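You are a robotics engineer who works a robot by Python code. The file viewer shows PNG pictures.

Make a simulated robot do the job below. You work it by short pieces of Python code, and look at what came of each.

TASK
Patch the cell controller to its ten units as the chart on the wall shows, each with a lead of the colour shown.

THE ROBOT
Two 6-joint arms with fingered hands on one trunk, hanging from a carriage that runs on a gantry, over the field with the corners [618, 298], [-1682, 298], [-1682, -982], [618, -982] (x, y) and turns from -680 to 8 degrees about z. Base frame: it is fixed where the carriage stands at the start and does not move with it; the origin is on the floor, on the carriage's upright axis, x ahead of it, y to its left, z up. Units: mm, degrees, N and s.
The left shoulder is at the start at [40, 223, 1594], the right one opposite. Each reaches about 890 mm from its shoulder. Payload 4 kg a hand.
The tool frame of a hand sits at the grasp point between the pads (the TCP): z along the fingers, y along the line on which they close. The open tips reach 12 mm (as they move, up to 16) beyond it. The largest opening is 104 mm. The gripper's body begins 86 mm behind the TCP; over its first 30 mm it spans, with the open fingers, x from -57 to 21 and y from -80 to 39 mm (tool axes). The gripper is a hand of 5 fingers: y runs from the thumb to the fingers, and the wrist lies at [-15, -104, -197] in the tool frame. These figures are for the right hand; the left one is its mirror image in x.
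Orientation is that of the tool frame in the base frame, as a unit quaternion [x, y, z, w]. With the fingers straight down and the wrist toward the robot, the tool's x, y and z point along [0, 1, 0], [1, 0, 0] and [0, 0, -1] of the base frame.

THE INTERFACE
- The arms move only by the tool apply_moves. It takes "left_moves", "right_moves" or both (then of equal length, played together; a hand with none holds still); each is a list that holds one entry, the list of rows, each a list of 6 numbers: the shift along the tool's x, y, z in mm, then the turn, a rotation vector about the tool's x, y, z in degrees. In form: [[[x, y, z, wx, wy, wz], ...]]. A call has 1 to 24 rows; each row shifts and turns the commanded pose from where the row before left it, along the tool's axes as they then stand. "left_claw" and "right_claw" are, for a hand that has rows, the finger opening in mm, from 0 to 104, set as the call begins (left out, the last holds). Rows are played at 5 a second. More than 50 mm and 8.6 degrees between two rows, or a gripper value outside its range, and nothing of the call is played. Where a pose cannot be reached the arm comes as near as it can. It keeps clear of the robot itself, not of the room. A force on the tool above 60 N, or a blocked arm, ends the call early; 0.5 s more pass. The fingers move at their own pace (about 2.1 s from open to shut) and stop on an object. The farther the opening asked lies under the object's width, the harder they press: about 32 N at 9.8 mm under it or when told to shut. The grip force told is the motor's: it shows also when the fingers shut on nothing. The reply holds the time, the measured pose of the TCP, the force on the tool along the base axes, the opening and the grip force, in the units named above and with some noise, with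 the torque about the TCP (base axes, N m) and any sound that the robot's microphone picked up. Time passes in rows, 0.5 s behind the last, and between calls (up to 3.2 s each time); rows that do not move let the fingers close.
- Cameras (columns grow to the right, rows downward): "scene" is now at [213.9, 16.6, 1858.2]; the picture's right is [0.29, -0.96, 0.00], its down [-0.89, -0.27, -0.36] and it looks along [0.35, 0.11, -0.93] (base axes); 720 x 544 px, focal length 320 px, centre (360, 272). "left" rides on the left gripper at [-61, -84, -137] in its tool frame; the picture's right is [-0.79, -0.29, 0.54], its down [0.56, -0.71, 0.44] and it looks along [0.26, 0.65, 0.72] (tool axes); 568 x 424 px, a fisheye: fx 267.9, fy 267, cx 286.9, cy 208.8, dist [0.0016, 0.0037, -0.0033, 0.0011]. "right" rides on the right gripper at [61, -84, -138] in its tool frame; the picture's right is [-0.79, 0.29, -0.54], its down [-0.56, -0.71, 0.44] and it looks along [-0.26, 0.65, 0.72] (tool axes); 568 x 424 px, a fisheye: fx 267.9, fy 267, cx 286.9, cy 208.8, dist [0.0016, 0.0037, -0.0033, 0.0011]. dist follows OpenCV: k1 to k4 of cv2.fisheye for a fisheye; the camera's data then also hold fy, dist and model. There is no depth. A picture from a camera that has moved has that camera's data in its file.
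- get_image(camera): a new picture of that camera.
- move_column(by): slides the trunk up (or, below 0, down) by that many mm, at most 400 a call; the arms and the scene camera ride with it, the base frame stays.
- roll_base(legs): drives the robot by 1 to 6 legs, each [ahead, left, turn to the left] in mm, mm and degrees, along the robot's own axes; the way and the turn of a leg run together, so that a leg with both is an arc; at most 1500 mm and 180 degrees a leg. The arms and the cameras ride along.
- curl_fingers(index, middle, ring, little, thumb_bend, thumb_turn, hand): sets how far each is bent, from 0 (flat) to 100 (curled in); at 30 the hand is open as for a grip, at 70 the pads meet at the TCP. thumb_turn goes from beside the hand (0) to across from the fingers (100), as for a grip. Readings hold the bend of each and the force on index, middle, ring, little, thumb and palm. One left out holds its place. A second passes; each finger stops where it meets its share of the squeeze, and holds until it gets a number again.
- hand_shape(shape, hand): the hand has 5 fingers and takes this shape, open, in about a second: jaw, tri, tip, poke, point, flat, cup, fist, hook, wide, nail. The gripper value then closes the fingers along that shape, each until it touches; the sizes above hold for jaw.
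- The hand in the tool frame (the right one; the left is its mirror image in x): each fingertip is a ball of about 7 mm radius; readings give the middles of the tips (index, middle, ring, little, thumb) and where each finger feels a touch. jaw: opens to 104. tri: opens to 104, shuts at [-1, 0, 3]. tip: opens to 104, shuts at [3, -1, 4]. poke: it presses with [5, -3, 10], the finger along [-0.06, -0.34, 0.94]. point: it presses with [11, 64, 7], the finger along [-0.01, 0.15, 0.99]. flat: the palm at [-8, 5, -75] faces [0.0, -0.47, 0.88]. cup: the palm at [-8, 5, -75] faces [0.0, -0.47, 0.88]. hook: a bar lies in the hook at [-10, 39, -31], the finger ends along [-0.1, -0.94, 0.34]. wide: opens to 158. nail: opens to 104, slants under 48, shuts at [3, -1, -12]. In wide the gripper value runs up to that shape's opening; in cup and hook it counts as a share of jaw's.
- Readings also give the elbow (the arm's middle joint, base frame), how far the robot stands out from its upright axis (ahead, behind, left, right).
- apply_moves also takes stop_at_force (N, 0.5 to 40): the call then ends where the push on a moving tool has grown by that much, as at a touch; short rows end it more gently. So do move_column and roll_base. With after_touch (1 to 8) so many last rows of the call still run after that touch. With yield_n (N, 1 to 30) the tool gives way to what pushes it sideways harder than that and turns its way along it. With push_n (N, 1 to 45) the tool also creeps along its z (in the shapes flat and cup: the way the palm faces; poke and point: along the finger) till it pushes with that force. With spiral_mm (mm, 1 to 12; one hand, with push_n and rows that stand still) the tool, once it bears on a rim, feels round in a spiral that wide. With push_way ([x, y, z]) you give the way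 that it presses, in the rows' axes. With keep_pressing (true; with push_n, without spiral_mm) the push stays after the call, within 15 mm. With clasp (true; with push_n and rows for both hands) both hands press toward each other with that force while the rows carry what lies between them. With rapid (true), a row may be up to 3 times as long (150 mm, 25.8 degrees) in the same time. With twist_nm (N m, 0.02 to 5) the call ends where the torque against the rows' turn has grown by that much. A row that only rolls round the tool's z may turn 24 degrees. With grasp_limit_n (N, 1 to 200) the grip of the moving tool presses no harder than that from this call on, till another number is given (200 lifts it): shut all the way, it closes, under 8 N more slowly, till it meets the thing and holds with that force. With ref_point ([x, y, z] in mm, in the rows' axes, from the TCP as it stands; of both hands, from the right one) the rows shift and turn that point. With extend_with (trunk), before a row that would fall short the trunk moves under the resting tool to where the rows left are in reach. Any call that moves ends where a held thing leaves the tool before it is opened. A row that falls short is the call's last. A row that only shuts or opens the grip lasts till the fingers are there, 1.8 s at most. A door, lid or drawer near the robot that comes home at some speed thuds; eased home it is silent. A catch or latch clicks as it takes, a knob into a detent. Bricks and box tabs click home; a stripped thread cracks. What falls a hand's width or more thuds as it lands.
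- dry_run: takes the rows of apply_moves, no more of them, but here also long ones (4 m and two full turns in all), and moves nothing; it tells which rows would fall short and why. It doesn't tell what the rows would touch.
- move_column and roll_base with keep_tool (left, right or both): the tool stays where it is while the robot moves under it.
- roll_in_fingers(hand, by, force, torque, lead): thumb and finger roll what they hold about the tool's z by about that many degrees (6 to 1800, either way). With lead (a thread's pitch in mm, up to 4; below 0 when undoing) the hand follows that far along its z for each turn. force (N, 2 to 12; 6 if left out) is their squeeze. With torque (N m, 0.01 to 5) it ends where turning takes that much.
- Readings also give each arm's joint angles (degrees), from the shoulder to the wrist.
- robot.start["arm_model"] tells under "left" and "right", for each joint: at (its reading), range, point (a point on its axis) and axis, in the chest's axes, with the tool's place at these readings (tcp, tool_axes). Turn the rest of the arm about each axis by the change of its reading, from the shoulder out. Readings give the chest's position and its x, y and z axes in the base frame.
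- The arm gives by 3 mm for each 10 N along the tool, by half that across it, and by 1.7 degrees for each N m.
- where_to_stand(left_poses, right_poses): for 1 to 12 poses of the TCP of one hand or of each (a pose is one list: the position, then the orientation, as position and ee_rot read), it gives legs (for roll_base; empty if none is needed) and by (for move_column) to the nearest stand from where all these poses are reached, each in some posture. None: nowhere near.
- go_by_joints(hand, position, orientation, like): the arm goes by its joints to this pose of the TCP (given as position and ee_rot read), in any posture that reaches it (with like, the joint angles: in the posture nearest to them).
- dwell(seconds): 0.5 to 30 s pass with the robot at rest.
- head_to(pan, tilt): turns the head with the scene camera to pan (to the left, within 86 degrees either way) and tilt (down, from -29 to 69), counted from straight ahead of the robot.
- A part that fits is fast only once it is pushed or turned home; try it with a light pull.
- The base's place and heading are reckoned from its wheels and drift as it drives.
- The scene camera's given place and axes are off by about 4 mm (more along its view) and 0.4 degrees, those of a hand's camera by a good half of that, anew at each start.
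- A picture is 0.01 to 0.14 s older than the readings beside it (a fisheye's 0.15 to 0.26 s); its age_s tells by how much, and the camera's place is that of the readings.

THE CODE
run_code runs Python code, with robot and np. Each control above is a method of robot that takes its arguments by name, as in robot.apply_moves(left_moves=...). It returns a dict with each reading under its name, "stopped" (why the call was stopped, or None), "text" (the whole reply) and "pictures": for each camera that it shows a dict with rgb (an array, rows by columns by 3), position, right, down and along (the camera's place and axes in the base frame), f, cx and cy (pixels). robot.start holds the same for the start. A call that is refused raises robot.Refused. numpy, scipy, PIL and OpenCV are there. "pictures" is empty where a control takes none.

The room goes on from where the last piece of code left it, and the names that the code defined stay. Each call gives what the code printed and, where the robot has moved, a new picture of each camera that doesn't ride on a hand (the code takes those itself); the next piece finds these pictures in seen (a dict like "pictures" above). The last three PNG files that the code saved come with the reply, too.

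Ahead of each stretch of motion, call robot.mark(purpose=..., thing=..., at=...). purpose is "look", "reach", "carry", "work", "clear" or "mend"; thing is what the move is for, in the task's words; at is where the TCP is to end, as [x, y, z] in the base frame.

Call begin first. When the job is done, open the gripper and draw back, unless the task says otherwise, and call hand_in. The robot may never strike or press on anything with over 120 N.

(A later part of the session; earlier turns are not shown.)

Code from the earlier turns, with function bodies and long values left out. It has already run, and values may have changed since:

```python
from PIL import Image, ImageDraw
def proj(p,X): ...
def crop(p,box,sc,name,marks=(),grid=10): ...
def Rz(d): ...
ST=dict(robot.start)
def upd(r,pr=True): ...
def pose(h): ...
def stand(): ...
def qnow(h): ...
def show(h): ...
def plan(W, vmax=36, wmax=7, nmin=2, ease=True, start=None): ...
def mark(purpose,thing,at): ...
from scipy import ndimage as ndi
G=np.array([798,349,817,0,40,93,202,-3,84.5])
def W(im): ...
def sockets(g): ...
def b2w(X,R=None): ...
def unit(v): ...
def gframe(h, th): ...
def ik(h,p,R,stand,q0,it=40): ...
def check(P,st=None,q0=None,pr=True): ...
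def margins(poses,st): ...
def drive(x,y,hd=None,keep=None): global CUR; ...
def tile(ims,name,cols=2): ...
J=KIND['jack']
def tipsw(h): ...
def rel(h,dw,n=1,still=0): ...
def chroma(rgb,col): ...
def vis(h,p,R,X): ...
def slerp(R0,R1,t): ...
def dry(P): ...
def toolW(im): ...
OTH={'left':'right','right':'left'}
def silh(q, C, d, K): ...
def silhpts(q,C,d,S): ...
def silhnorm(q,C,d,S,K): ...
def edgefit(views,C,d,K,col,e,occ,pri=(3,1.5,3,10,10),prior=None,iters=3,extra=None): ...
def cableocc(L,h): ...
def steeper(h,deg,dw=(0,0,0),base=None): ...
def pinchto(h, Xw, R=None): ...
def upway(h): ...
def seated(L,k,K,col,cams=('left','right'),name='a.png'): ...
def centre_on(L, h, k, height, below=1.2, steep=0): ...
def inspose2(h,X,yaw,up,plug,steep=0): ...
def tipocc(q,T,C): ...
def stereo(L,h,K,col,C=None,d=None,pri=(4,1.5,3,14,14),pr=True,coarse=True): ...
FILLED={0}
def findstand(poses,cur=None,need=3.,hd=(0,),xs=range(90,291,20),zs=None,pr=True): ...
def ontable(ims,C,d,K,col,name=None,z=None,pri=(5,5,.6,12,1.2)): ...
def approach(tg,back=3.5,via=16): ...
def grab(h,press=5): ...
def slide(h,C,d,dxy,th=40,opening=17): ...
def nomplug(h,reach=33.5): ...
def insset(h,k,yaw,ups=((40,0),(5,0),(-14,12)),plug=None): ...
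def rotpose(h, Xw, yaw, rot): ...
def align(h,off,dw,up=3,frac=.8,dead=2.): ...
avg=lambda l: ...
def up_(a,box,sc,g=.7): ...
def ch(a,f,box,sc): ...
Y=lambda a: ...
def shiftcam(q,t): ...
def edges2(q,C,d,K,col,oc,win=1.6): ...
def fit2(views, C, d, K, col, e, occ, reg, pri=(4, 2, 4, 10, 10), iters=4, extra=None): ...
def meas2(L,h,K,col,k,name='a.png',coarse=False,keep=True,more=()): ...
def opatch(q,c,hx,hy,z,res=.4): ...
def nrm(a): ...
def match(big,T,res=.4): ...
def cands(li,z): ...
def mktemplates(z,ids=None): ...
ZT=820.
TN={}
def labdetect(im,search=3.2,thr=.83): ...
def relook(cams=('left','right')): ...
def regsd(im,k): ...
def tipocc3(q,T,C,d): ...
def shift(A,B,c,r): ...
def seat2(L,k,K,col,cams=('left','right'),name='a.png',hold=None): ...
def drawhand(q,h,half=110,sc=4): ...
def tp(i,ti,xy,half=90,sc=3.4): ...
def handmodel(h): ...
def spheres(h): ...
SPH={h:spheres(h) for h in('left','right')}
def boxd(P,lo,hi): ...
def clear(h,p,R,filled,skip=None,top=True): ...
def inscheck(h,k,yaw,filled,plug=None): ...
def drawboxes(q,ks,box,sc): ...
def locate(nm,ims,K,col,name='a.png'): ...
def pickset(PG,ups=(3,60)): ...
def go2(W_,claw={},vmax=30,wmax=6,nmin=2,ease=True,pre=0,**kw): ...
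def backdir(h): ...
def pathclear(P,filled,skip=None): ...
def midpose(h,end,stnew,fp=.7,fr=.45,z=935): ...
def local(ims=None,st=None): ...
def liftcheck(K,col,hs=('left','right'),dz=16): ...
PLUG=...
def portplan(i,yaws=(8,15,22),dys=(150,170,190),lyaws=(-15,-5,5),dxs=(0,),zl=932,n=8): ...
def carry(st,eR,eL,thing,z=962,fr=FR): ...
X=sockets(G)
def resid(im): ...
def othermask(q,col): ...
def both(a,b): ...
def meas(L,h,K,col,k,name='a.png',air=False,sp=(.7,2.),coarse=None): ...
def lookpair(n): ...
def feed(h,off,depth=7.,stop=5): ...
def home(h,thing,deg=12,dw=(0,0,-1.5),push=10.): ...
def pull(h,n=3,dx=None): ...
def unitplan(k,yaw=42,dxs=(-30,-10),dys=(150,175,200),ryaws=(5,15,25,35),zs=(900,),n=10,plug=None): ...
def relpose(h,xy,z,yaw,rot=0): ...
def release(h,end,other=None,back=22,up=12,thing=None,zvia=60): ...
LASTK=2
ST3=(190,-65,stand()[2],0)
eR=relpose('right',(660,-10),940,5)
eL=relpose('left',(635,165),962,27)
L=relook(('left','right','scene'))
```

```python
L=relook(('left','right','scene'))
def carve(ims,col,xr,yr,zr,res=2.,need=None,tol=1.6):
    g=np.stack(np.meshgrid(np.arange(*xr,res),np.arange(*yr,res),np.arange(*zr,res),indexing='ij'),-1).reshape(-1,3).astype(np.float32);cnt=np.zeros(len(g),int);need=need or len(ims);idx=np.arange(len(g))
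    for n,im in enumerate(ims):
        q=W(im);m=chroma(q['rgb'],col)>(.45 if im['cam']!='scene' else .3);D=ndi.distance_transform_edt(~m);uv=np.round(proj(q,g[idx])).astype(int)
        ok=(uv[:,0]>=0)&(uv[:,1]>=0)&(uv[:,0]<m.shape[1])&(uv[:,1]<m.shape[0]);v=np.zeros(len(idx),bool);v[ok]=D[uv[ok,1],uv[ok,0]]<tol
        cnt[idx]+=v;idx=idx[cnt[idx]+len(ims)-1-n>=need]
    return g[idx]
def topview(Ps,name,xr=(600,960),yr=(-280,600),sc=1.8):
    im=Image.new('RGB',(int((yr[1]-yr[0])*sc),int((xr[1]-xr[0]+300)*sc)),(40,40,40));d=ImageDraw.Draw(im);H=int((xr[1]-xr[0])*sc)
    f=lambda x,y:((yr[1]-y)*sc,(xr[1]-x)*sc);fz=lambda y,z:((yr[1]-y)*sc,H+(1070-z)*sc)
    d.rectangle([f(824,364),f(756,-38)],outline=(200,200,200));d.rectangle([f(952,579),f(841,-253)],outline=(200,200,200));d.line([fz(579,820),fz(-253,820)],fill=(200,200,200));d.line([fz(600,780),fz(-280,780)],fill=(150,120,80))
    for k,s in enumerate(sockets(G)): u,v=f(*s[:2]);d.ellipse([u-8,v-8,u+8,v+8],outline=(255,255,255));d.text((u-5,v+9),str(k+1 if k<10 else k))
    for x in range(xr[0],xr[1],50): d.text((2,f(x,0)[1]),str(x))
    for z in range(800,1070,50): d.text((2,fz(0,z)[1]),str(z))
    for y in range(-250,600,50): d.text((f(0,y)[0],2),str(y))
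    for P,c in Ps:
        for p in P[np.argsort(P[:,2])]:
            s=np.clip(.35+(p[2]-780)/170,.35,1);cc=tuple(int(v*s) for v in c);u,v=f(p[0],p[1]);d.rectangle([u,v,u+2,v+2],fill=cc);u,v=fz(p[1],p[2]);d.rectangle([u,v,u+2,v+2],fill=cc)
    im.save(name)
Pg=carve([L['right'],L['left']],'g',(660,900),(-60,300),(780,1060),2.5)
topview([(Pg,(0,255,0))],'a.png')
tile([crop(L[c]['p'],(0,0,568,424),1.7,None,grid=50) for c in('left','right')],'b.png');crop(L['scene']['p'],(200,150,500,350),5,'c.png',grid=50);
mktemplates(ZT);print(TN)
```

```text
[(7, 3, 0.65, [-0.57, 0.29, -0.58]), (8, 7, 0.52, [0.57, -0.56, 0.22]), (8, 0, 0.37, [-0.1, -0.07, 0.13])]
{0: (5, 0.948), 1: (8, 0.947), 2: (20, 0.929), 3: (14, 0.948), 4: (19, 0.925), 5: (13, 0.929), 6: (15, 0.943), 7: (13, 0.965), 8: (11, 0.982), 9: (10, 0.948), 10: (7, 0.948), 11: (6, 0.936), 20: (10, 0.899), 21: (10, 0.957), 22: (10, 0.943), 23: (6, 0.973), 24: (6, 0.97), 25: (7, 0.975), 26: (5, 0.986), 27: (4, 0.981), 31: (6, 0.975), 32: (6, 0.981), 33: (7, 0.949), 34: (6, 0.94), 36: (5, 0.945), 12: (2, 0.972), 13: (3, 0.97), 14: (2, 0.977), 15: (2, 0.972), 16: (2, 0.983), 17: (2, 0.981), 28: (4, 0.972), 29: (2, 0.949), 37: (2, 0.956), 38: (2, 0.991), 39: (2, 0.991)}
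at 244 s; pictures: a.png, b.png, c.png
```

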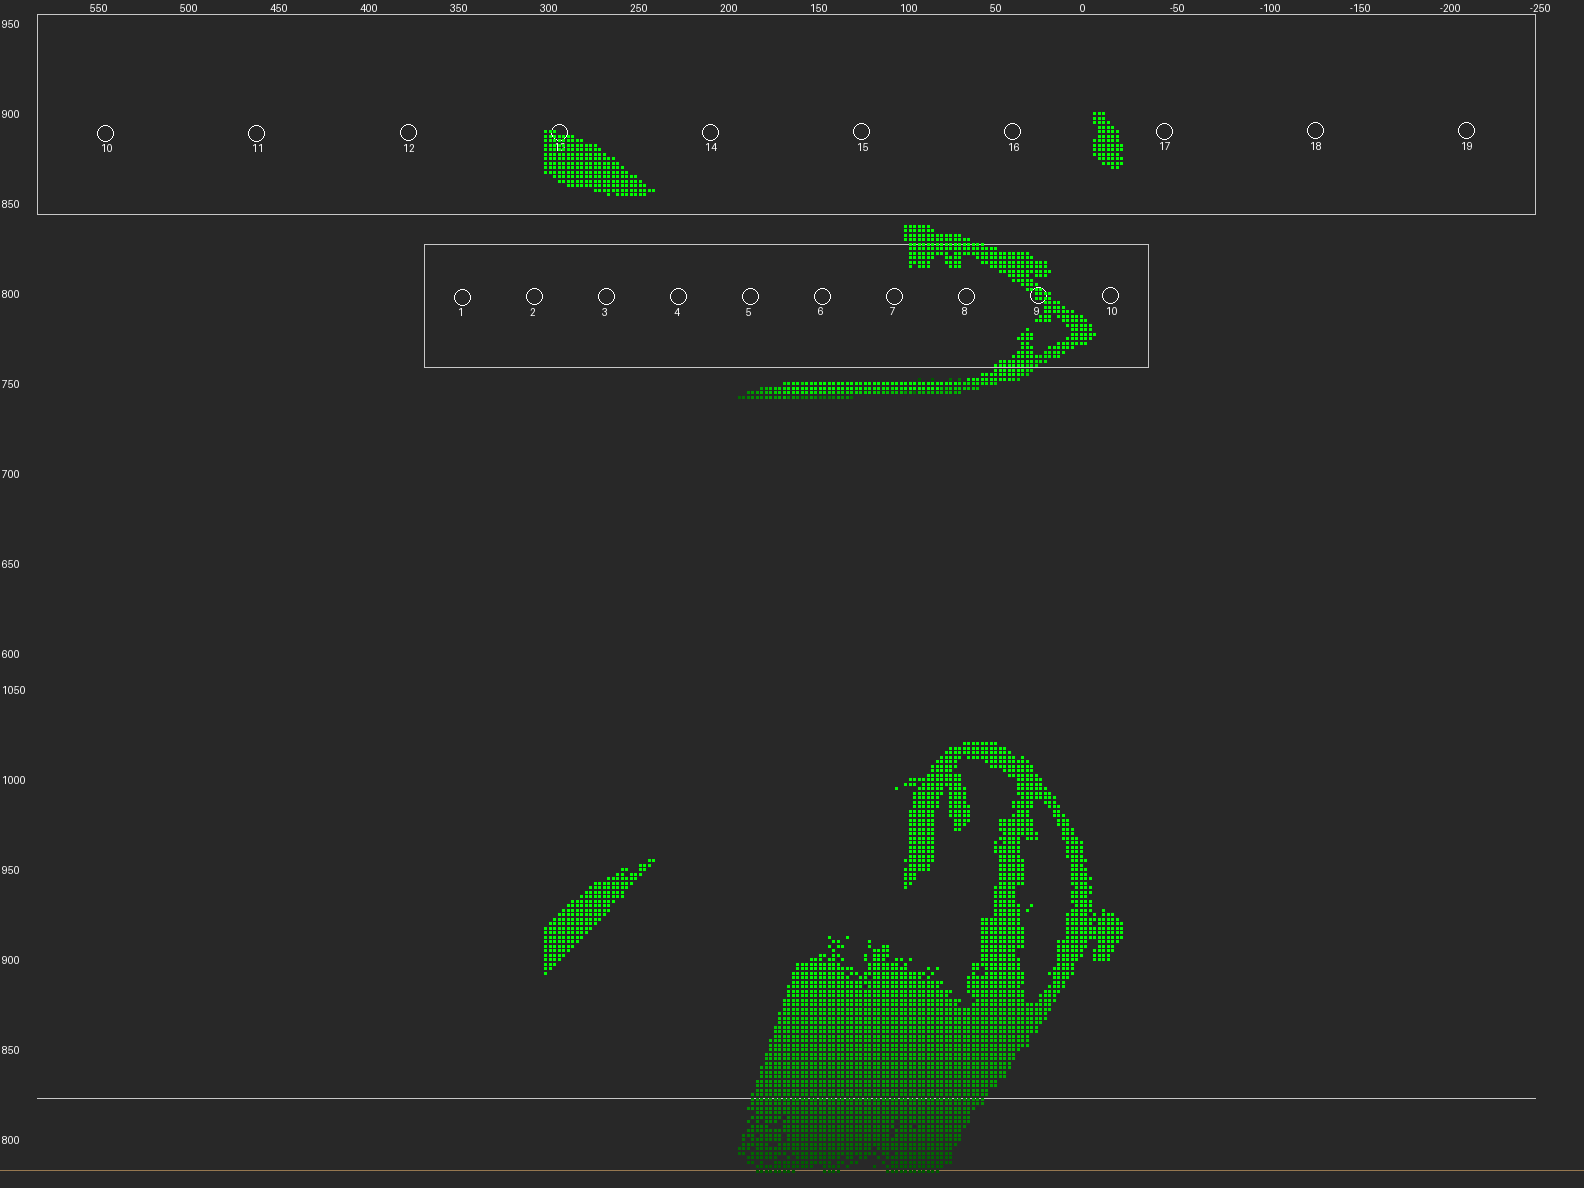

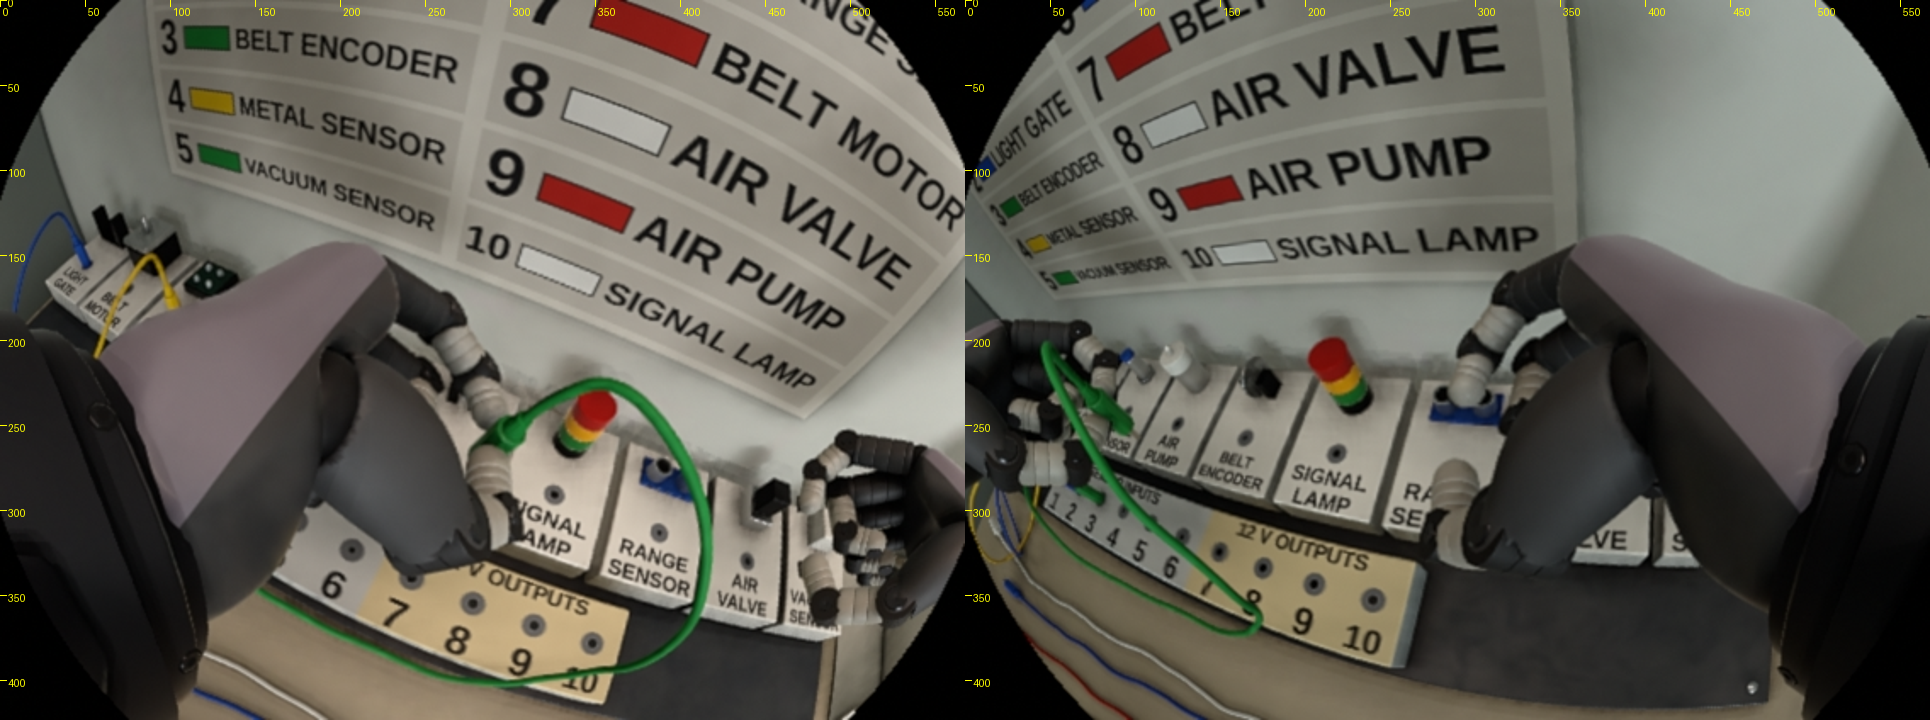

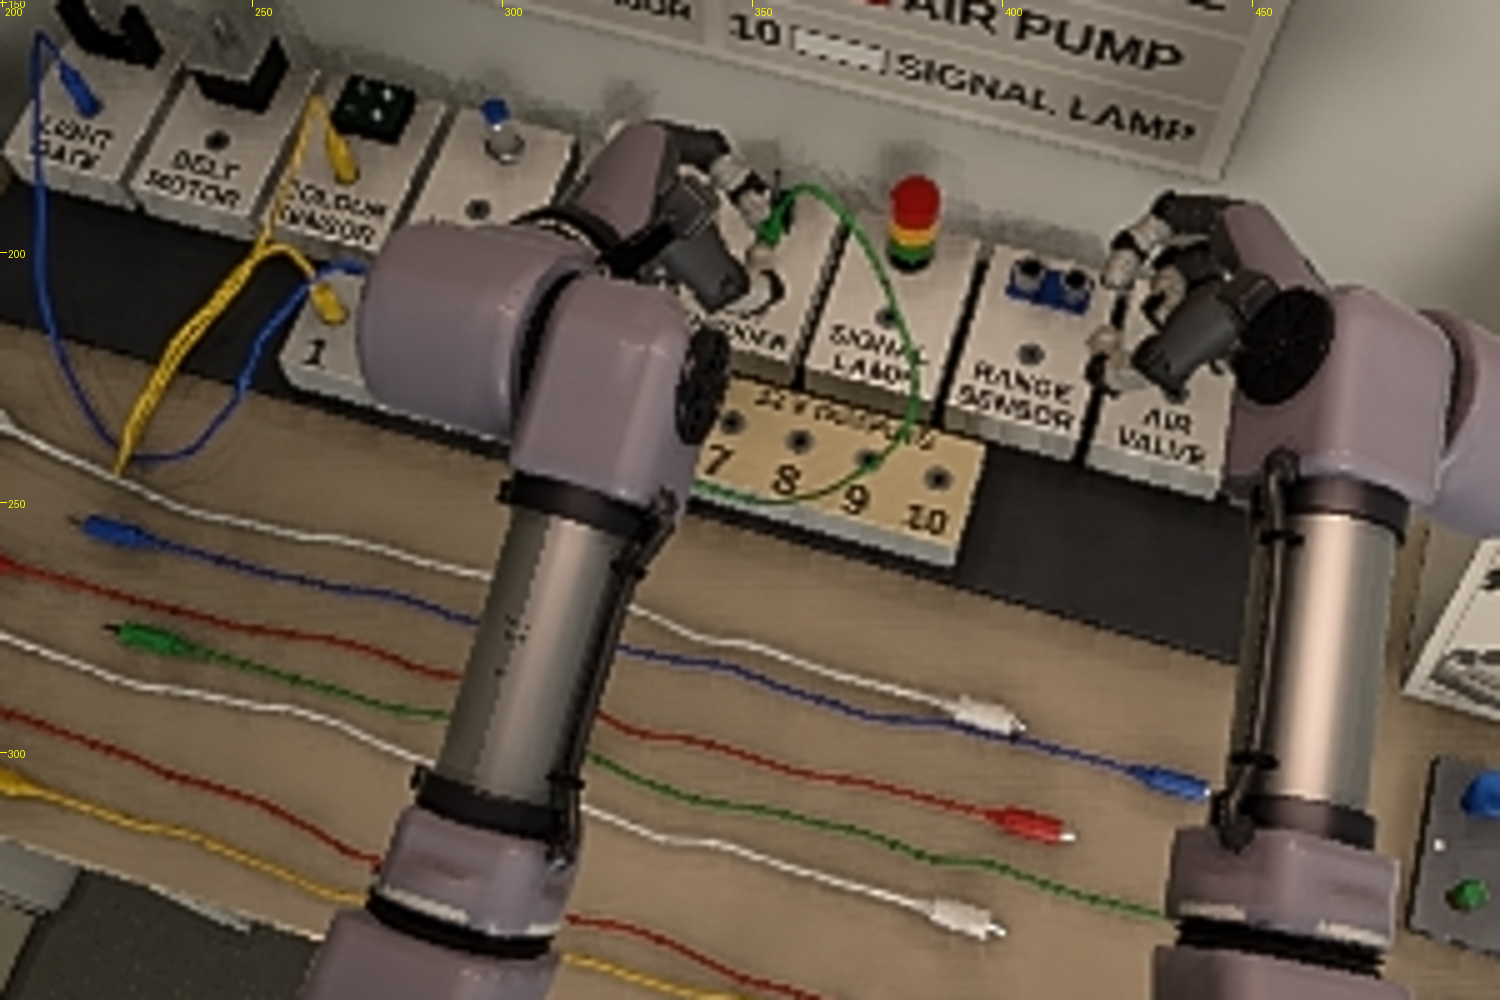

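```python
def soft(h,maxtilt=-6.5):
    # aim with an axis no flatter than the little finger allows
    t,d=PLUG[h];c,a,e=gframe(h,46);n=np.cross(a,e);n=n if n[2]>0 else -n;tn=np.degrees(np.arcsin(d@n))
    if tn<maxtilt: d=unit(d+n*np.radians(min(4.5,maxtilt-tn)))
    return t,d
meas(L,'left',J,'g',15,None,air=True,coarse=False)
X=sockets(G);pl=soft('left')
eL=inspose2('left',X[15],41,5,pl);v1=inspose2('left',X[15]+[-78,-16,0],33,42,pl);v2=inspose2('left',X[15]+[-28,-3,0],39,16,pl)
eR=rotpose('right',(872,-38,884),6,0);p,R=pose('right')
Wp={'left':[v1,v2,eL],'right':[(p+(eR[0]-p)*.45,slerp(R,eR[1],.45)),(p+(eR[0]-p)*.85,slerp(R,eR[1],.85)),eR]}
P=plan(Wp,20,5);pathclear(P,FILLED,15);check(P);print(inscheck('left',15,41,FILLED,pl))
r=go2(Wp,vmax=20,wmax=5);show('left')
L=relook();off,dw=meas(L,'left',J,'g',15);tile([crop(L[c]['p'],(0,0,568,424),1.7,None,grid=50) for c in('left','right')],'b.png')
```

```text
left tip-socket [-58.24 -24.69 107.18] sd [0.25 0.32 0.25] lean [ 1.2  12.29] | along 4.9 below 3.8 tilt n -10.7 e 6.7 rms 0.64 [24, 36]
 clear left ('orn15', (6.3, 'i2'), 10)
 clear right ('orn18', (21.1, 'l1'), 10)
 chk left rows 10 err 0.0 margin 2.5 dq 7 minq6 32 [ 27.65  -5.27  53.71  -4.1  -32.35  75.02]
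 chk right rows 10 err 0.0 margin 0.2 dq 4 minq6 41 [ 42.26 -16.19  37.2   23.71 -40.64  14.62]
[('orn15', (4.9, 'i2')), ('orn14', (14.7, 'i1'))]
 chk left rows 10 err 0.0 margin 2.5 dq 7 minq6 32 [ 27.65  -5.27  53.71  -4.1  -32.35  75.02]
 chk right rows 10 err 0.0 margin 0.2 dq 4 minq6 41 [ 42.26 -16.19  37.2   23.71 -40.64  14.62]
t 246.3 stopped None left joints allow a turn about the tool's z of: [20.0, -60.0] | right joints allow a turn about the tool's z of: [40.0, -10.0]
left p [889.7, 117.2, 848.6] F [-0.5, -0.2, 0.3] w 5.7 gf 5.3 ff [4.1, 0.0, 0.0, 0.0, 4.4, 0.0] q [ 27.8  -5.2  53.5  -4.2 -32.8  75.2]
[(0, 7, 0.45, [-0.17, -0.47, 0.87]), (8, 16, 0.71, [0.43, -0.32, -0.59])]
left tip-socket [-2.78  6.06  8.2 ] sd [0.37 0.32 0.4 ] lean [-7.22 13.98] | along 3.8 below 3.3 tilt n -21.6 e 10.4 rms 0.97 [29, 23]
   by the in-air lie [-0.41  0.    6.45] | rear moved px [3.55 1.73] tips moved [ 0.   0.   0.  -1.3  0.5  0.5]
at 246 s; pictures: scene, a.png, b.png
```

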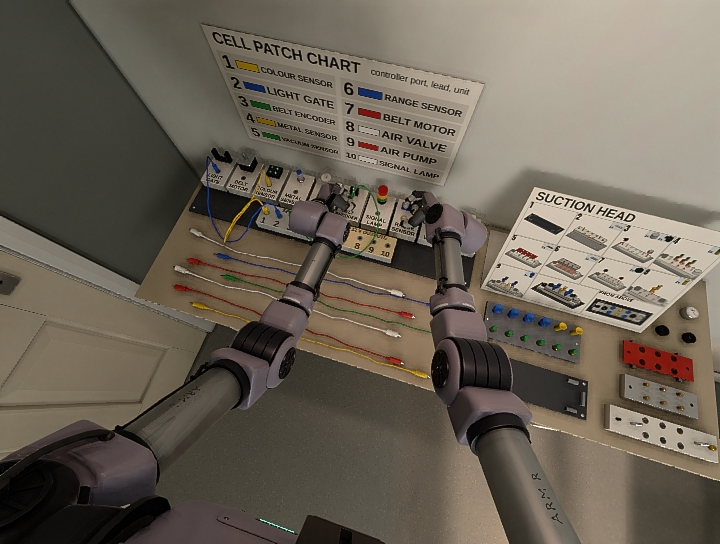

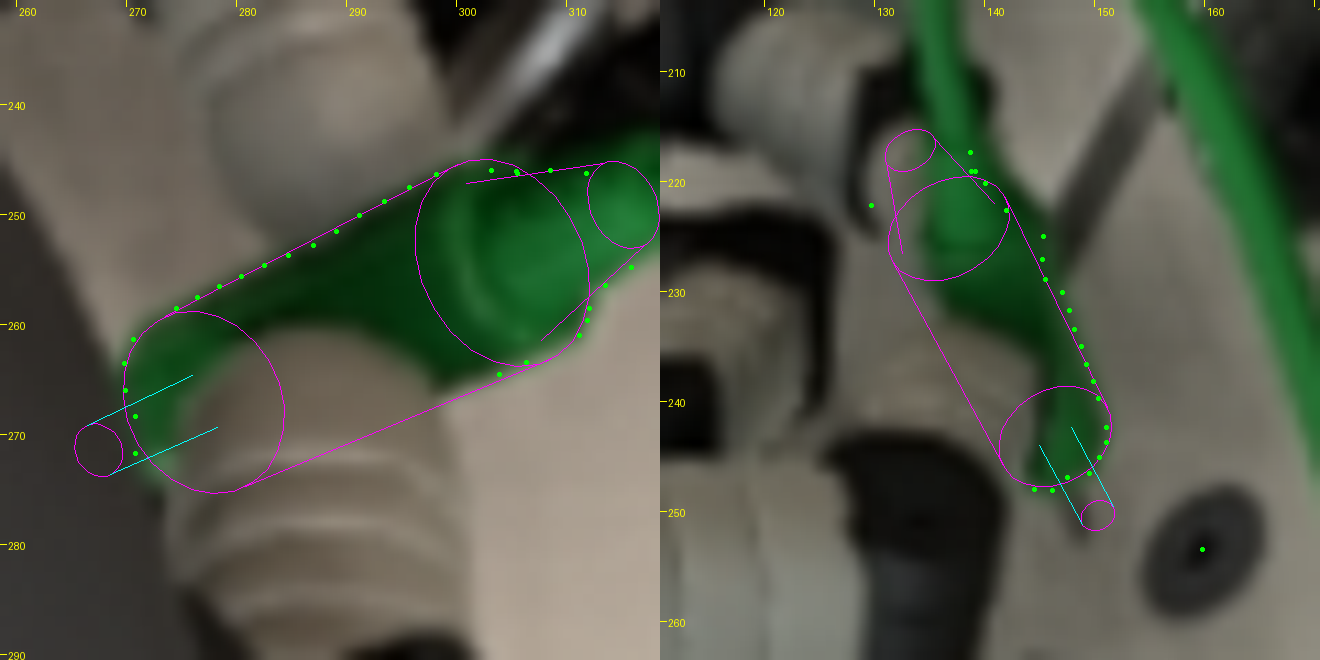

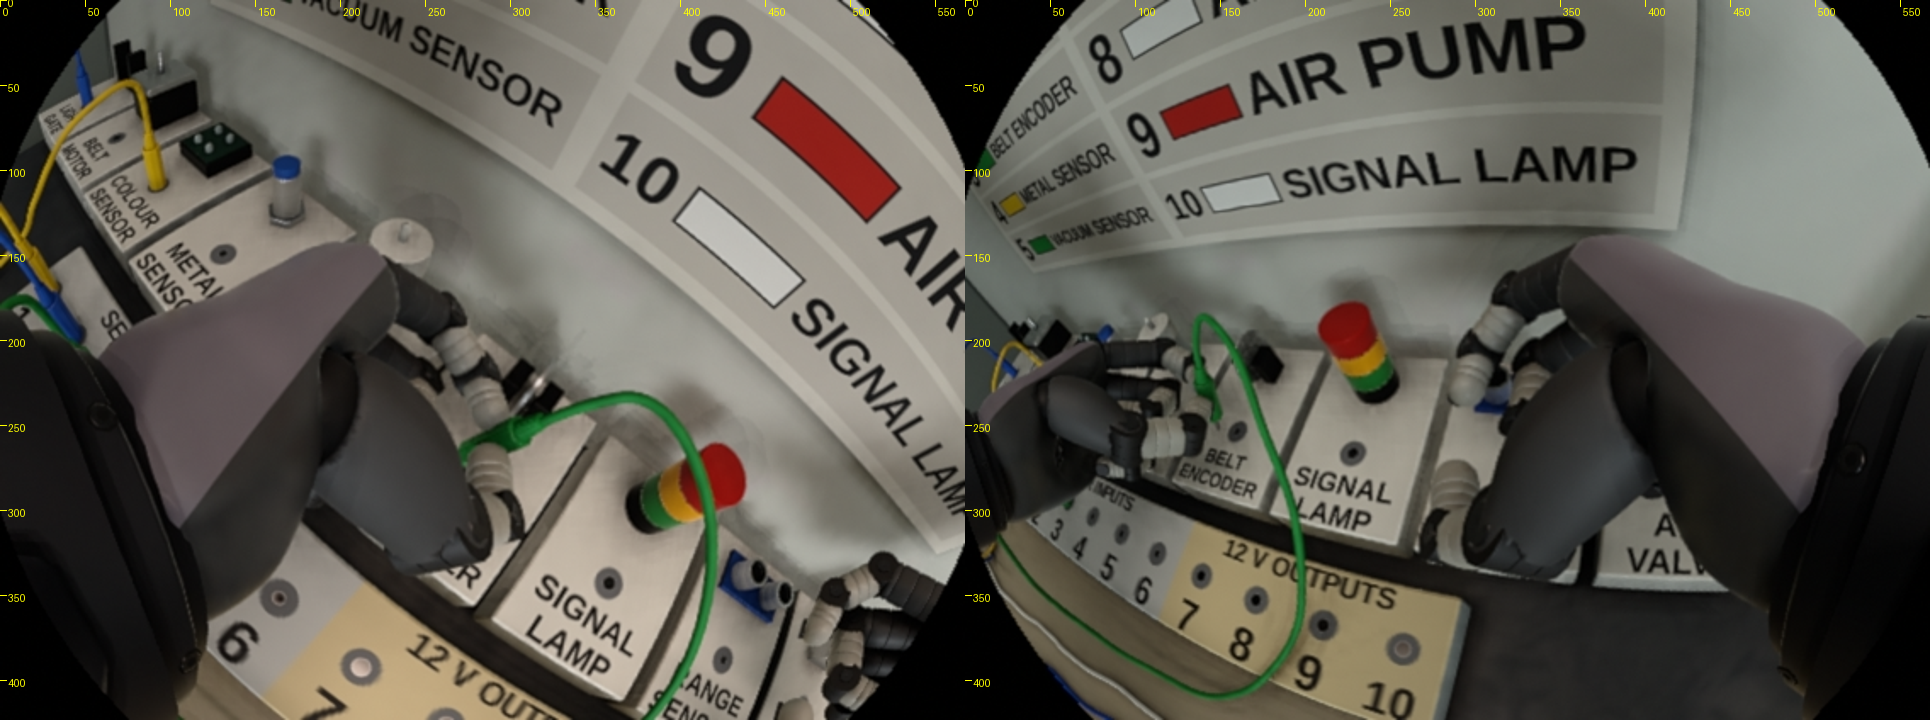

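```python
for i in range(2): off,dw=meas(L,'left',J,'g',15,'a.png',air=True,coarse=(i==0))
print(clear('left',*pose('left'),FILLED,15)[:4],tipsw('left'))
tile([crop(L['left']['p'],(255,230,325,290),11,None),crop(L['right']['p'],(120,208,180,268),11,None)],'b.png')
print({k:np.round(v,1) for k,v in L['right']['obs'].items()});resid(L['right']);resid(L['left'])
```

```text
left tip-socket [-4.79  7.27  7.9 ] sd [0.31 0.32 0.31] lean [-13.    16.14] | along 4.4 below 4.3 tilt n -27.4 e 7.2 rms 0.62 [31, 30]
left tip-socket [-4.81  7.25  7.9 ] sd [0.31 0.31 0.31] lean [-13.05  16.11] | along 4.4 below 4.3 tilt n -27.4 e 7.2 rms 0.62 [31, 30]
[('orn15', (6.2, 'i2')), ('units', (11.7, 'l1')), ('orn14', (15.7, 'i1')), ('ctrl', (23.9, 'l2'))] [[895.39 128.86 859.05]
 [878.18 116.49 859.79]]
{3: array([ 74.8, 303.8]), 4: array([ 91.9, 313.6]), 5: array([112.6, 325.6]), 6: array([138.6, 338.7]), 7: array([170.9, 353. ]), 8: array([210. , 367.6]), 15: array([159.4, 253.9]), 16: array([227.9, 266.4])}
[(3, [0.2, 0.1]), (4, [0.2, -0.4]), (5, [-0.0, -0.1]), (6, [0.1, -0.0]), (7, [0.2, 0.0]), (8, [-0.2, -0.1]), (15, [-0.4, 0.5]), (16, [0.2, 0.2])] [(11, [-0.2, 0.1]), (22, [0.0, 0.1]), (23, [-0.1, 0.0]), (24, [0.0, 0.1]), (25, [-0.0, 0.0]), (26, [0.0, -0.1]), (27, [-0.1, -0.1]), (33, [-0.2, -0.1]), (34, [-0.2, 0.0]), (36, [-0.1, -0.0]), (13, [-0.0, 0.0]), (16, [0.1, 0.2]), (28, [-0.1, -0.1]), (37, [0.0, -0.0]), (38, [-0.0, -0.1]), (39, [-0.0, -0.1])]
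[] [(4, [-0.2, 0.1]), (5, [-0.2, 0.1]), (6, [-0.3, 0.0]), (25, [0.1, 0.2]), (36, [-0.0, -0.0]), (12, [0.3, -0.1]), (13, [0.3, -0.1])]
at 246 s; pictures: a.png, b.png
```

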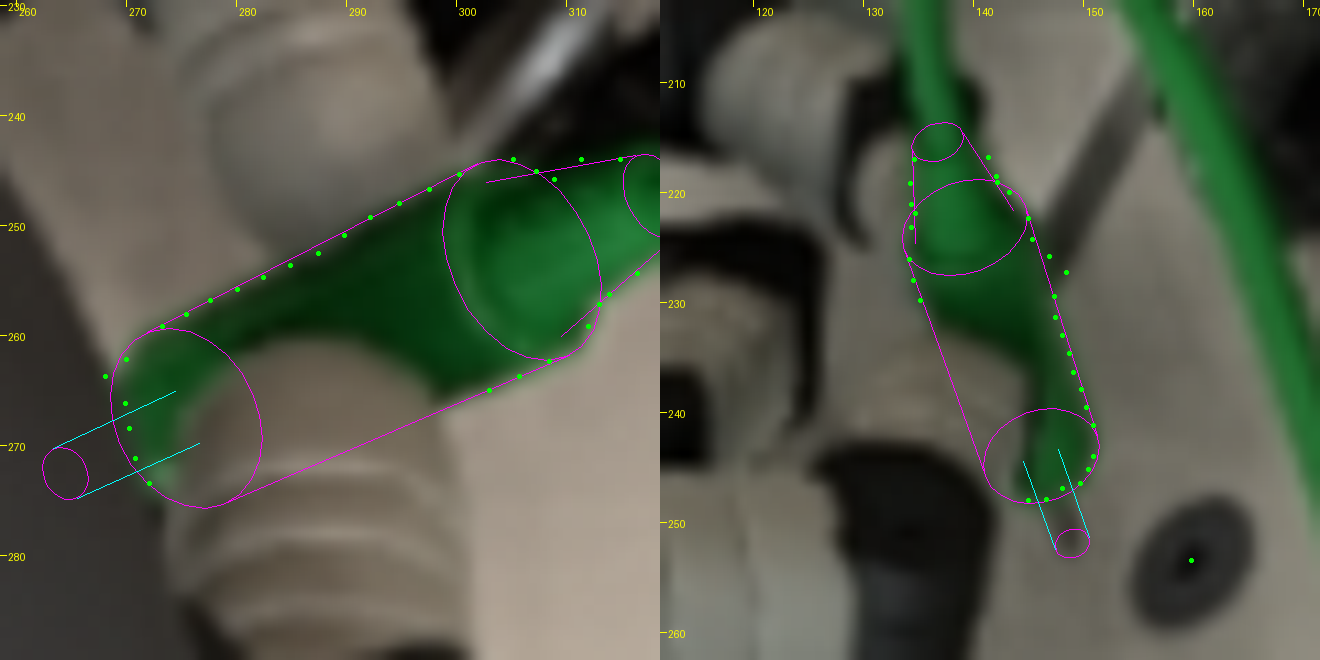

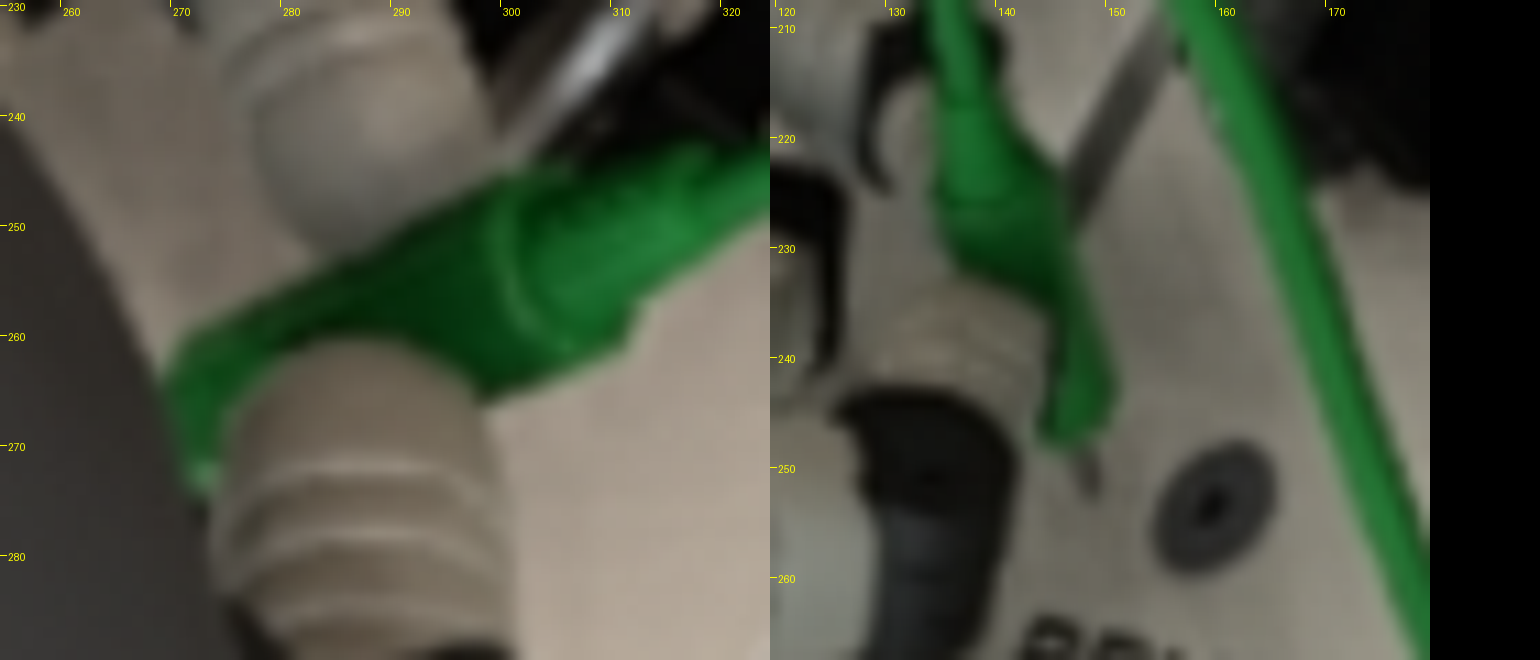

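```python
p,R=pose('left');tip=p+R@PLUG['left'][0]
for dy in(0,4,8):
    M=Rz(dy);R1=M@R;d1=M@dw;p1=tip-off+[0,0,-1.8]-R1@PLUG['left'][0]
    print(dy,clear('left',p1,R1,FILLED,15)[:2],margins([('left',p1,R1)],stand()),ik('left',p1,R1,stand(),qnow('left'))[0])
print([j['range'] for j in robot.start['arm_model']['left']['joints']] if 'joints' in robot.start['arm_model']['left'] else robot.start['arm_model']['left'])
```

```text
0 [('orn15', (-2.0, 'i2')), ('units', (2.0, 'l1'))] [8.88] [ 29.54  -5.79  48.63  -5.64 -29.65  76.56]
4 [('orn15', (-0.7, 'i2')), ('units', (2.0, 'l1'))] [8.01] [ 29.17  -6.77  47.5  -14.12 -28.56  86.37]
8 [('orn15', (0.9, 'i2')), ('units', (2.0, 'l1'))] [7.12] [ 29.01  -7.62  45.98 -22.85 -27.97  96.66]
{'at': [-3.67, 16.23, 0.0, 96.22, 14.93, -55.29, 2.12], 'range': [[-66.0, 170.0], [-23.0, 147.0], [0.0, 0.0], [2.0, 144.0], [-164.0, 164.0], [-115.0, 115.0], [-172.0, 172.0]], 'point': [[40.0, 152.4, 0.0], [40.0, 223.0, 0.0], [33.7, 251.8, -98.9], [49.0, 319.1, -331.7], [149.2, 324.6, -356.7], [360.8, 380.7, -346.9], [393.9, 380.7, -390.8]], 'axis': [[0.0, -1.0, 0.0], [0.9979, 0.0, -0.0641], [0.0, 0.0, 0.0], [-0.0179, -0.9602, -0.2788], [-0.9987, 0.0303, -0.0401], [-0.0294, -0.9993, -0.0222], [-0.6022, 0.0, 0.7984]], 'slides': [False, False, False, False, False, False, False], 'tcp': [465.3, 365.7, -544.1], 'tool_axes': [[-0.0001, 1.0, -0.0001], [1.0, 0.0001, 0.0004], [0.0004, -0.0001, -1.0]]}
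at 246 s; pictures: none, as the robot has not moved
```

```python
def wire(q,lo,hi,c0,half,sc):
    c=proj(q,c0);x0,y0=int(c[0]-half),int(c[1]-half);im=crop(q,(x0,y0,x0+2*half,y0+2*half),sc,None,grid=0).point(lambda v:int(255*(v/255)**.55));dr=ImageDraw.Draw(im)
    for l_,h_ in zip(lo,hi):
      for a in range(8):
        for b in (1,2,4):
            if not a&b:
                P=np.array([[(l_,h_)[c>>i&1][i] for i in range(3)] for c in(a,a|b)]);dr.line([tuple((p-[x0,y0]+.5)*sc) for p in proj(q,P)],fill=(0,255,0))
    return im
y=X[15][1];lo=[(924,y-11,820),(918,y-1.5,826)];hi=[(942,y+11,842),(948,y+1.5,856)]
tile([wire(W(i),lo,hi,np.array([930,y,838.]),32,9) for i in(L['left'],L['right'],lookpair(-2)['right'])],'a.png',3)
P_,Rr_,N_=SPH['left']
for dy in(0,4):
    M=Rz(dy);R1=M@R;p1=tip-off+[0,0,-1.8]-R1@PLUG['left'][0];pw,Rw=b2w(p1,R1);Pw=P_@Rw.T+pw
    print([np.round((boxd(Pw,np.array(l_),np.array(h_))-Rr_).min(),1) for l_,h_ in zip(lo,hi)])
```

```text
[np.float64(6.0), np.float64(6.2)]
[np.float64(7.5), np.float64(7.4)]
at 246 s; pictures: a.png
```

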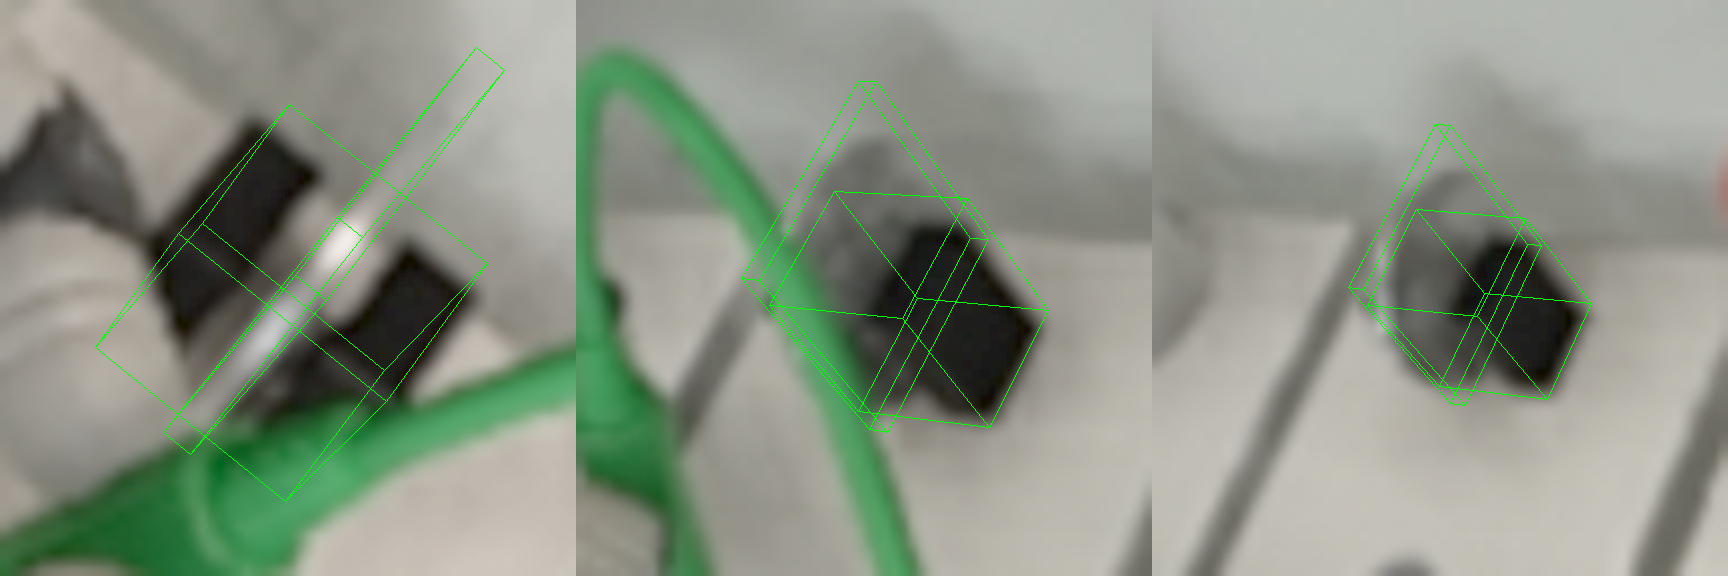

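```python
want=np.array([.86,-1.07,2.5]);mark('mend','leaning green plug at the belt encoder',pose('left')[0]+want-off)
r=upd(robot.apply_moves(left_moves=[rel('left',want-off,3,1)]));show('left')
L=relook();off,dw=meas(L,'left',J,'g',15,sp=(1.5,5))
```

```text
t 247.5 stopped None left joints allow a turn about the tool's z of: [20.0, -60.0]
left p [895.5, 108.5, 843.3] F [-0.2, 1.0, 0.7] w 5.8 gf 5.3 ff [4.2, 0.0, 0.0, 0.0, 4.7, 0.1] q [ 29.6  -6.   49.3  -6.1 -30.4  76.9]
[(4, 10, 0.28, [-0.85, 0.48, 0.7]), (7, 15, 0.5, [0.77, 0.28, -0.63])]
left tip-socket [ 0.27 -1.61  2.32] sd [0.46 0.3  0.4 ] lean [-13.9   16.28] | along 4.1 below 4.2 tilt n -28.0 e 6.8 rms 0.69 [30, 31]
   by the in-air lie [ 0.8  -1.89  1.95] | rear moved px [ 0.02 -0.04] tips moved [ 0.   0.   0.   0.4  0.7 -0.4]
at 247 s; pictures: scene, a.png
```

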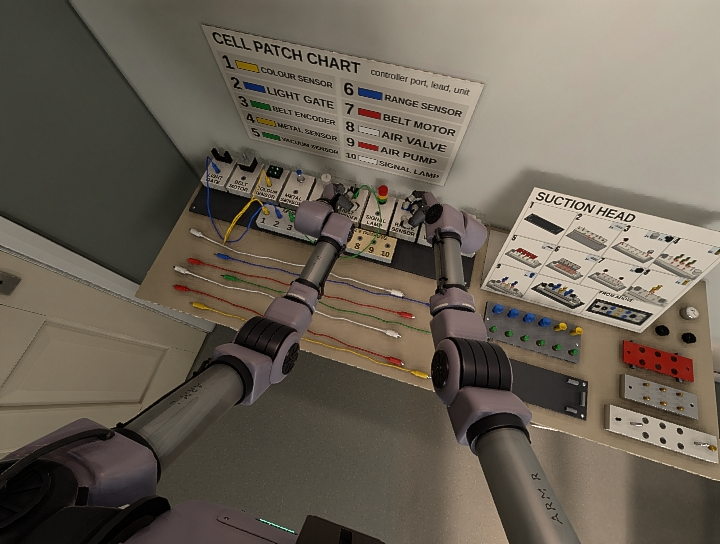

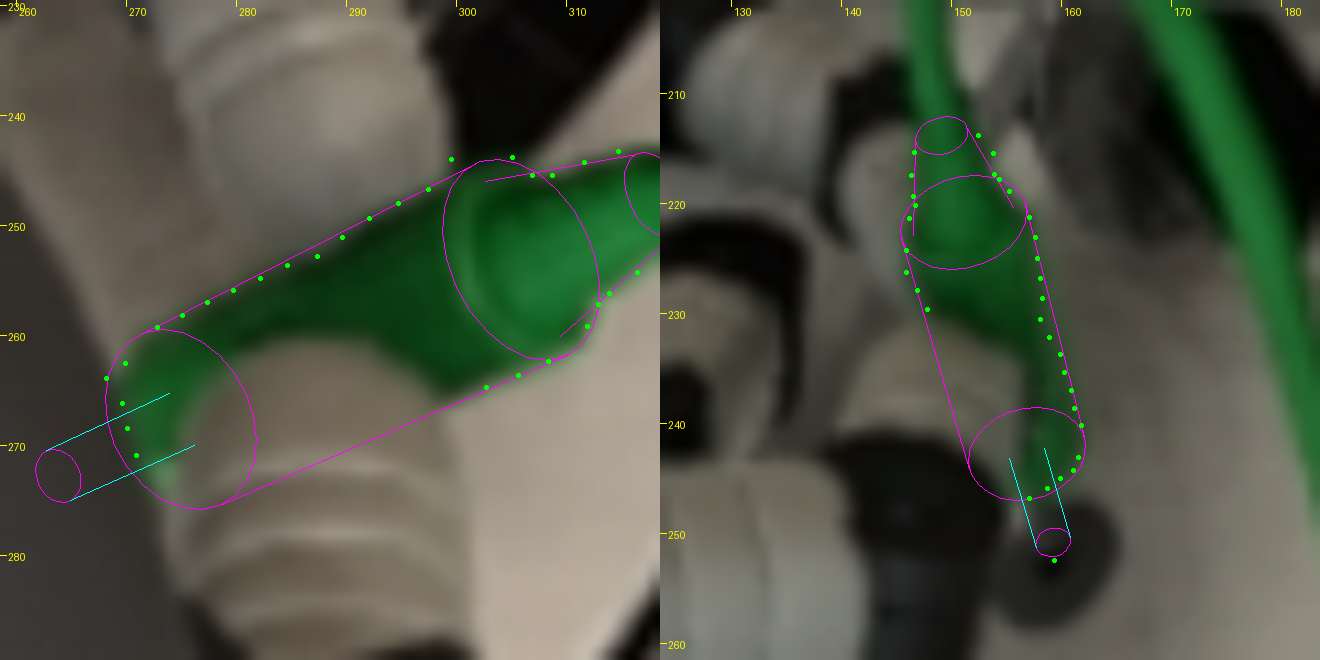

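```python
r=upd(robot.apply_moves(left_moves=[rel('left',(0,.9,-.8),1,0)+rel('left',(-.9,1.1,-3.6),4,0)],stop_at_force=2.5));show('left')
L=relook();off,dw=meas(L,'left',J,'g',15,sp=(1.5,5))
```

```text
t 248.7 stopped None left joints allow a turn about the tool's z of: [20.0, -50.0]
left p [894.7, 110.2, 838.4] F [0.2, -0.4, 0.2] w 5.8 gf 6.0 ff [4.6, 0.0, 0.1, 0.0, 4.9, 0.0] q [ 29.7  -5.7  48.2  -5.8 -29.4  76.8]
[(4, 10, 0.37, [0.33, -0.07, 0.1]), (7, 15, 0.5, [0.57, 0.3, -0.6])]
left tip-socket [ 0.37 -0.13 -2.76] sd [0.45 0.31 0.41] lean [-12.66  14.63] | along 4.0 below 4.6 tilt n -25.9 e 6.7 rms 0.61 [27, 30]
   by the in-air lie [ 0.02  0.66 -2.73] | rear moved px [-0.11 -0.61] tips moved [ 0.   0.   0.   0.4  0.7 -0.4]
at 249 s; pictures: scene, a.png
```

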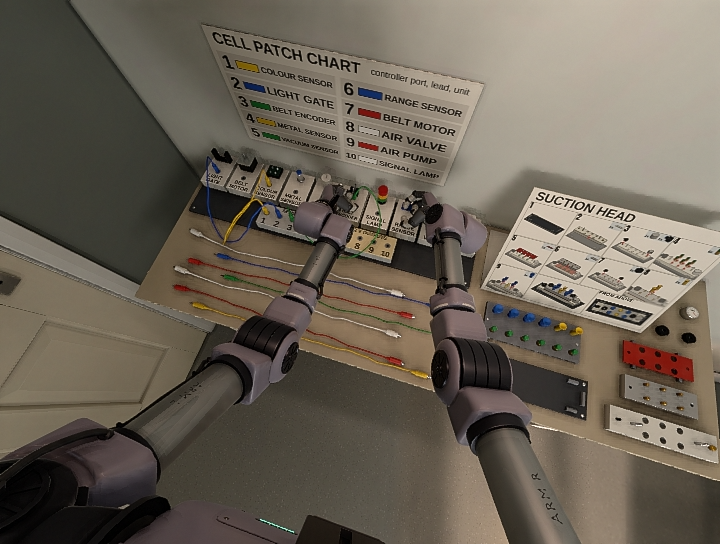

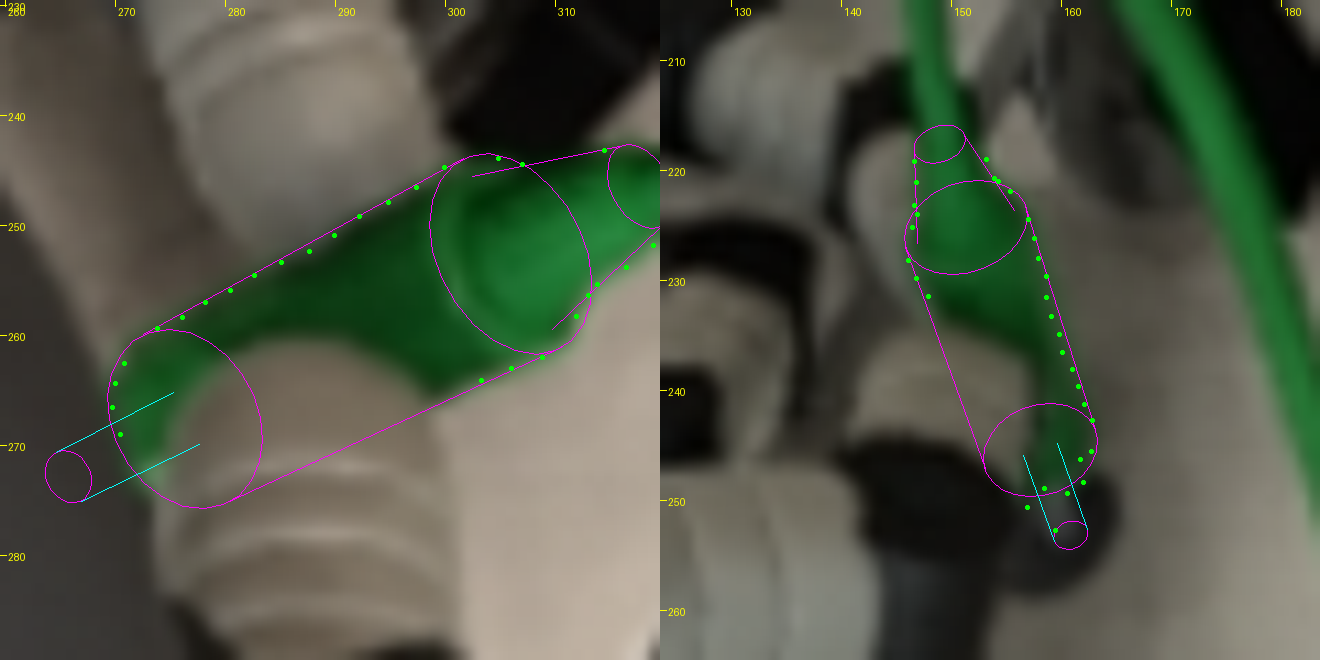

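```python
r=upd(robot.apply_moves(left_moves=[rel('left',(-7.2,8.3,0),6,0)],stop_at_force=4));show('left')
L=relook()
c_,a_,e_=gframe('left',46);p,R=toolW(L['left']);dn=R.T@np.array([0,0,-1.]);PLUG['left']=(PLUG['left'][0]-33*PLUG['left'][1]+33*dn,dn)
off,dw=meas(L,'left',J,'g',15,air=True)
```

```text
t 250.6 stopped None left joints allow a turn about the tool's z of: [20.0, -60.0]
left p [888.9, 119.2, 838.8] F [0.0, -0.6, 0.6] w 5.2 gf 5.5 ff [3.7, 0.0, 0.0, 0.1, 4.6, 0.0] q [ 28.4  -5.   50.7  -4.2 -30.6  75.5]
[(3, 9, 0.36, [-1.03, 0.46, -0.08]), (8, 14, 0.58, [0.55, 0.19, -0.48])]
left tip-socket [-1.85 -1.94 -1.33] sd [0.51 0.44 0.46] lean [-4.17 -0.13] | along 2.3 below 4.2 tilt n -8.8 e 3.9 rms 0.89 [21, 34]
at 251 s; pictures: scene, a.png
```

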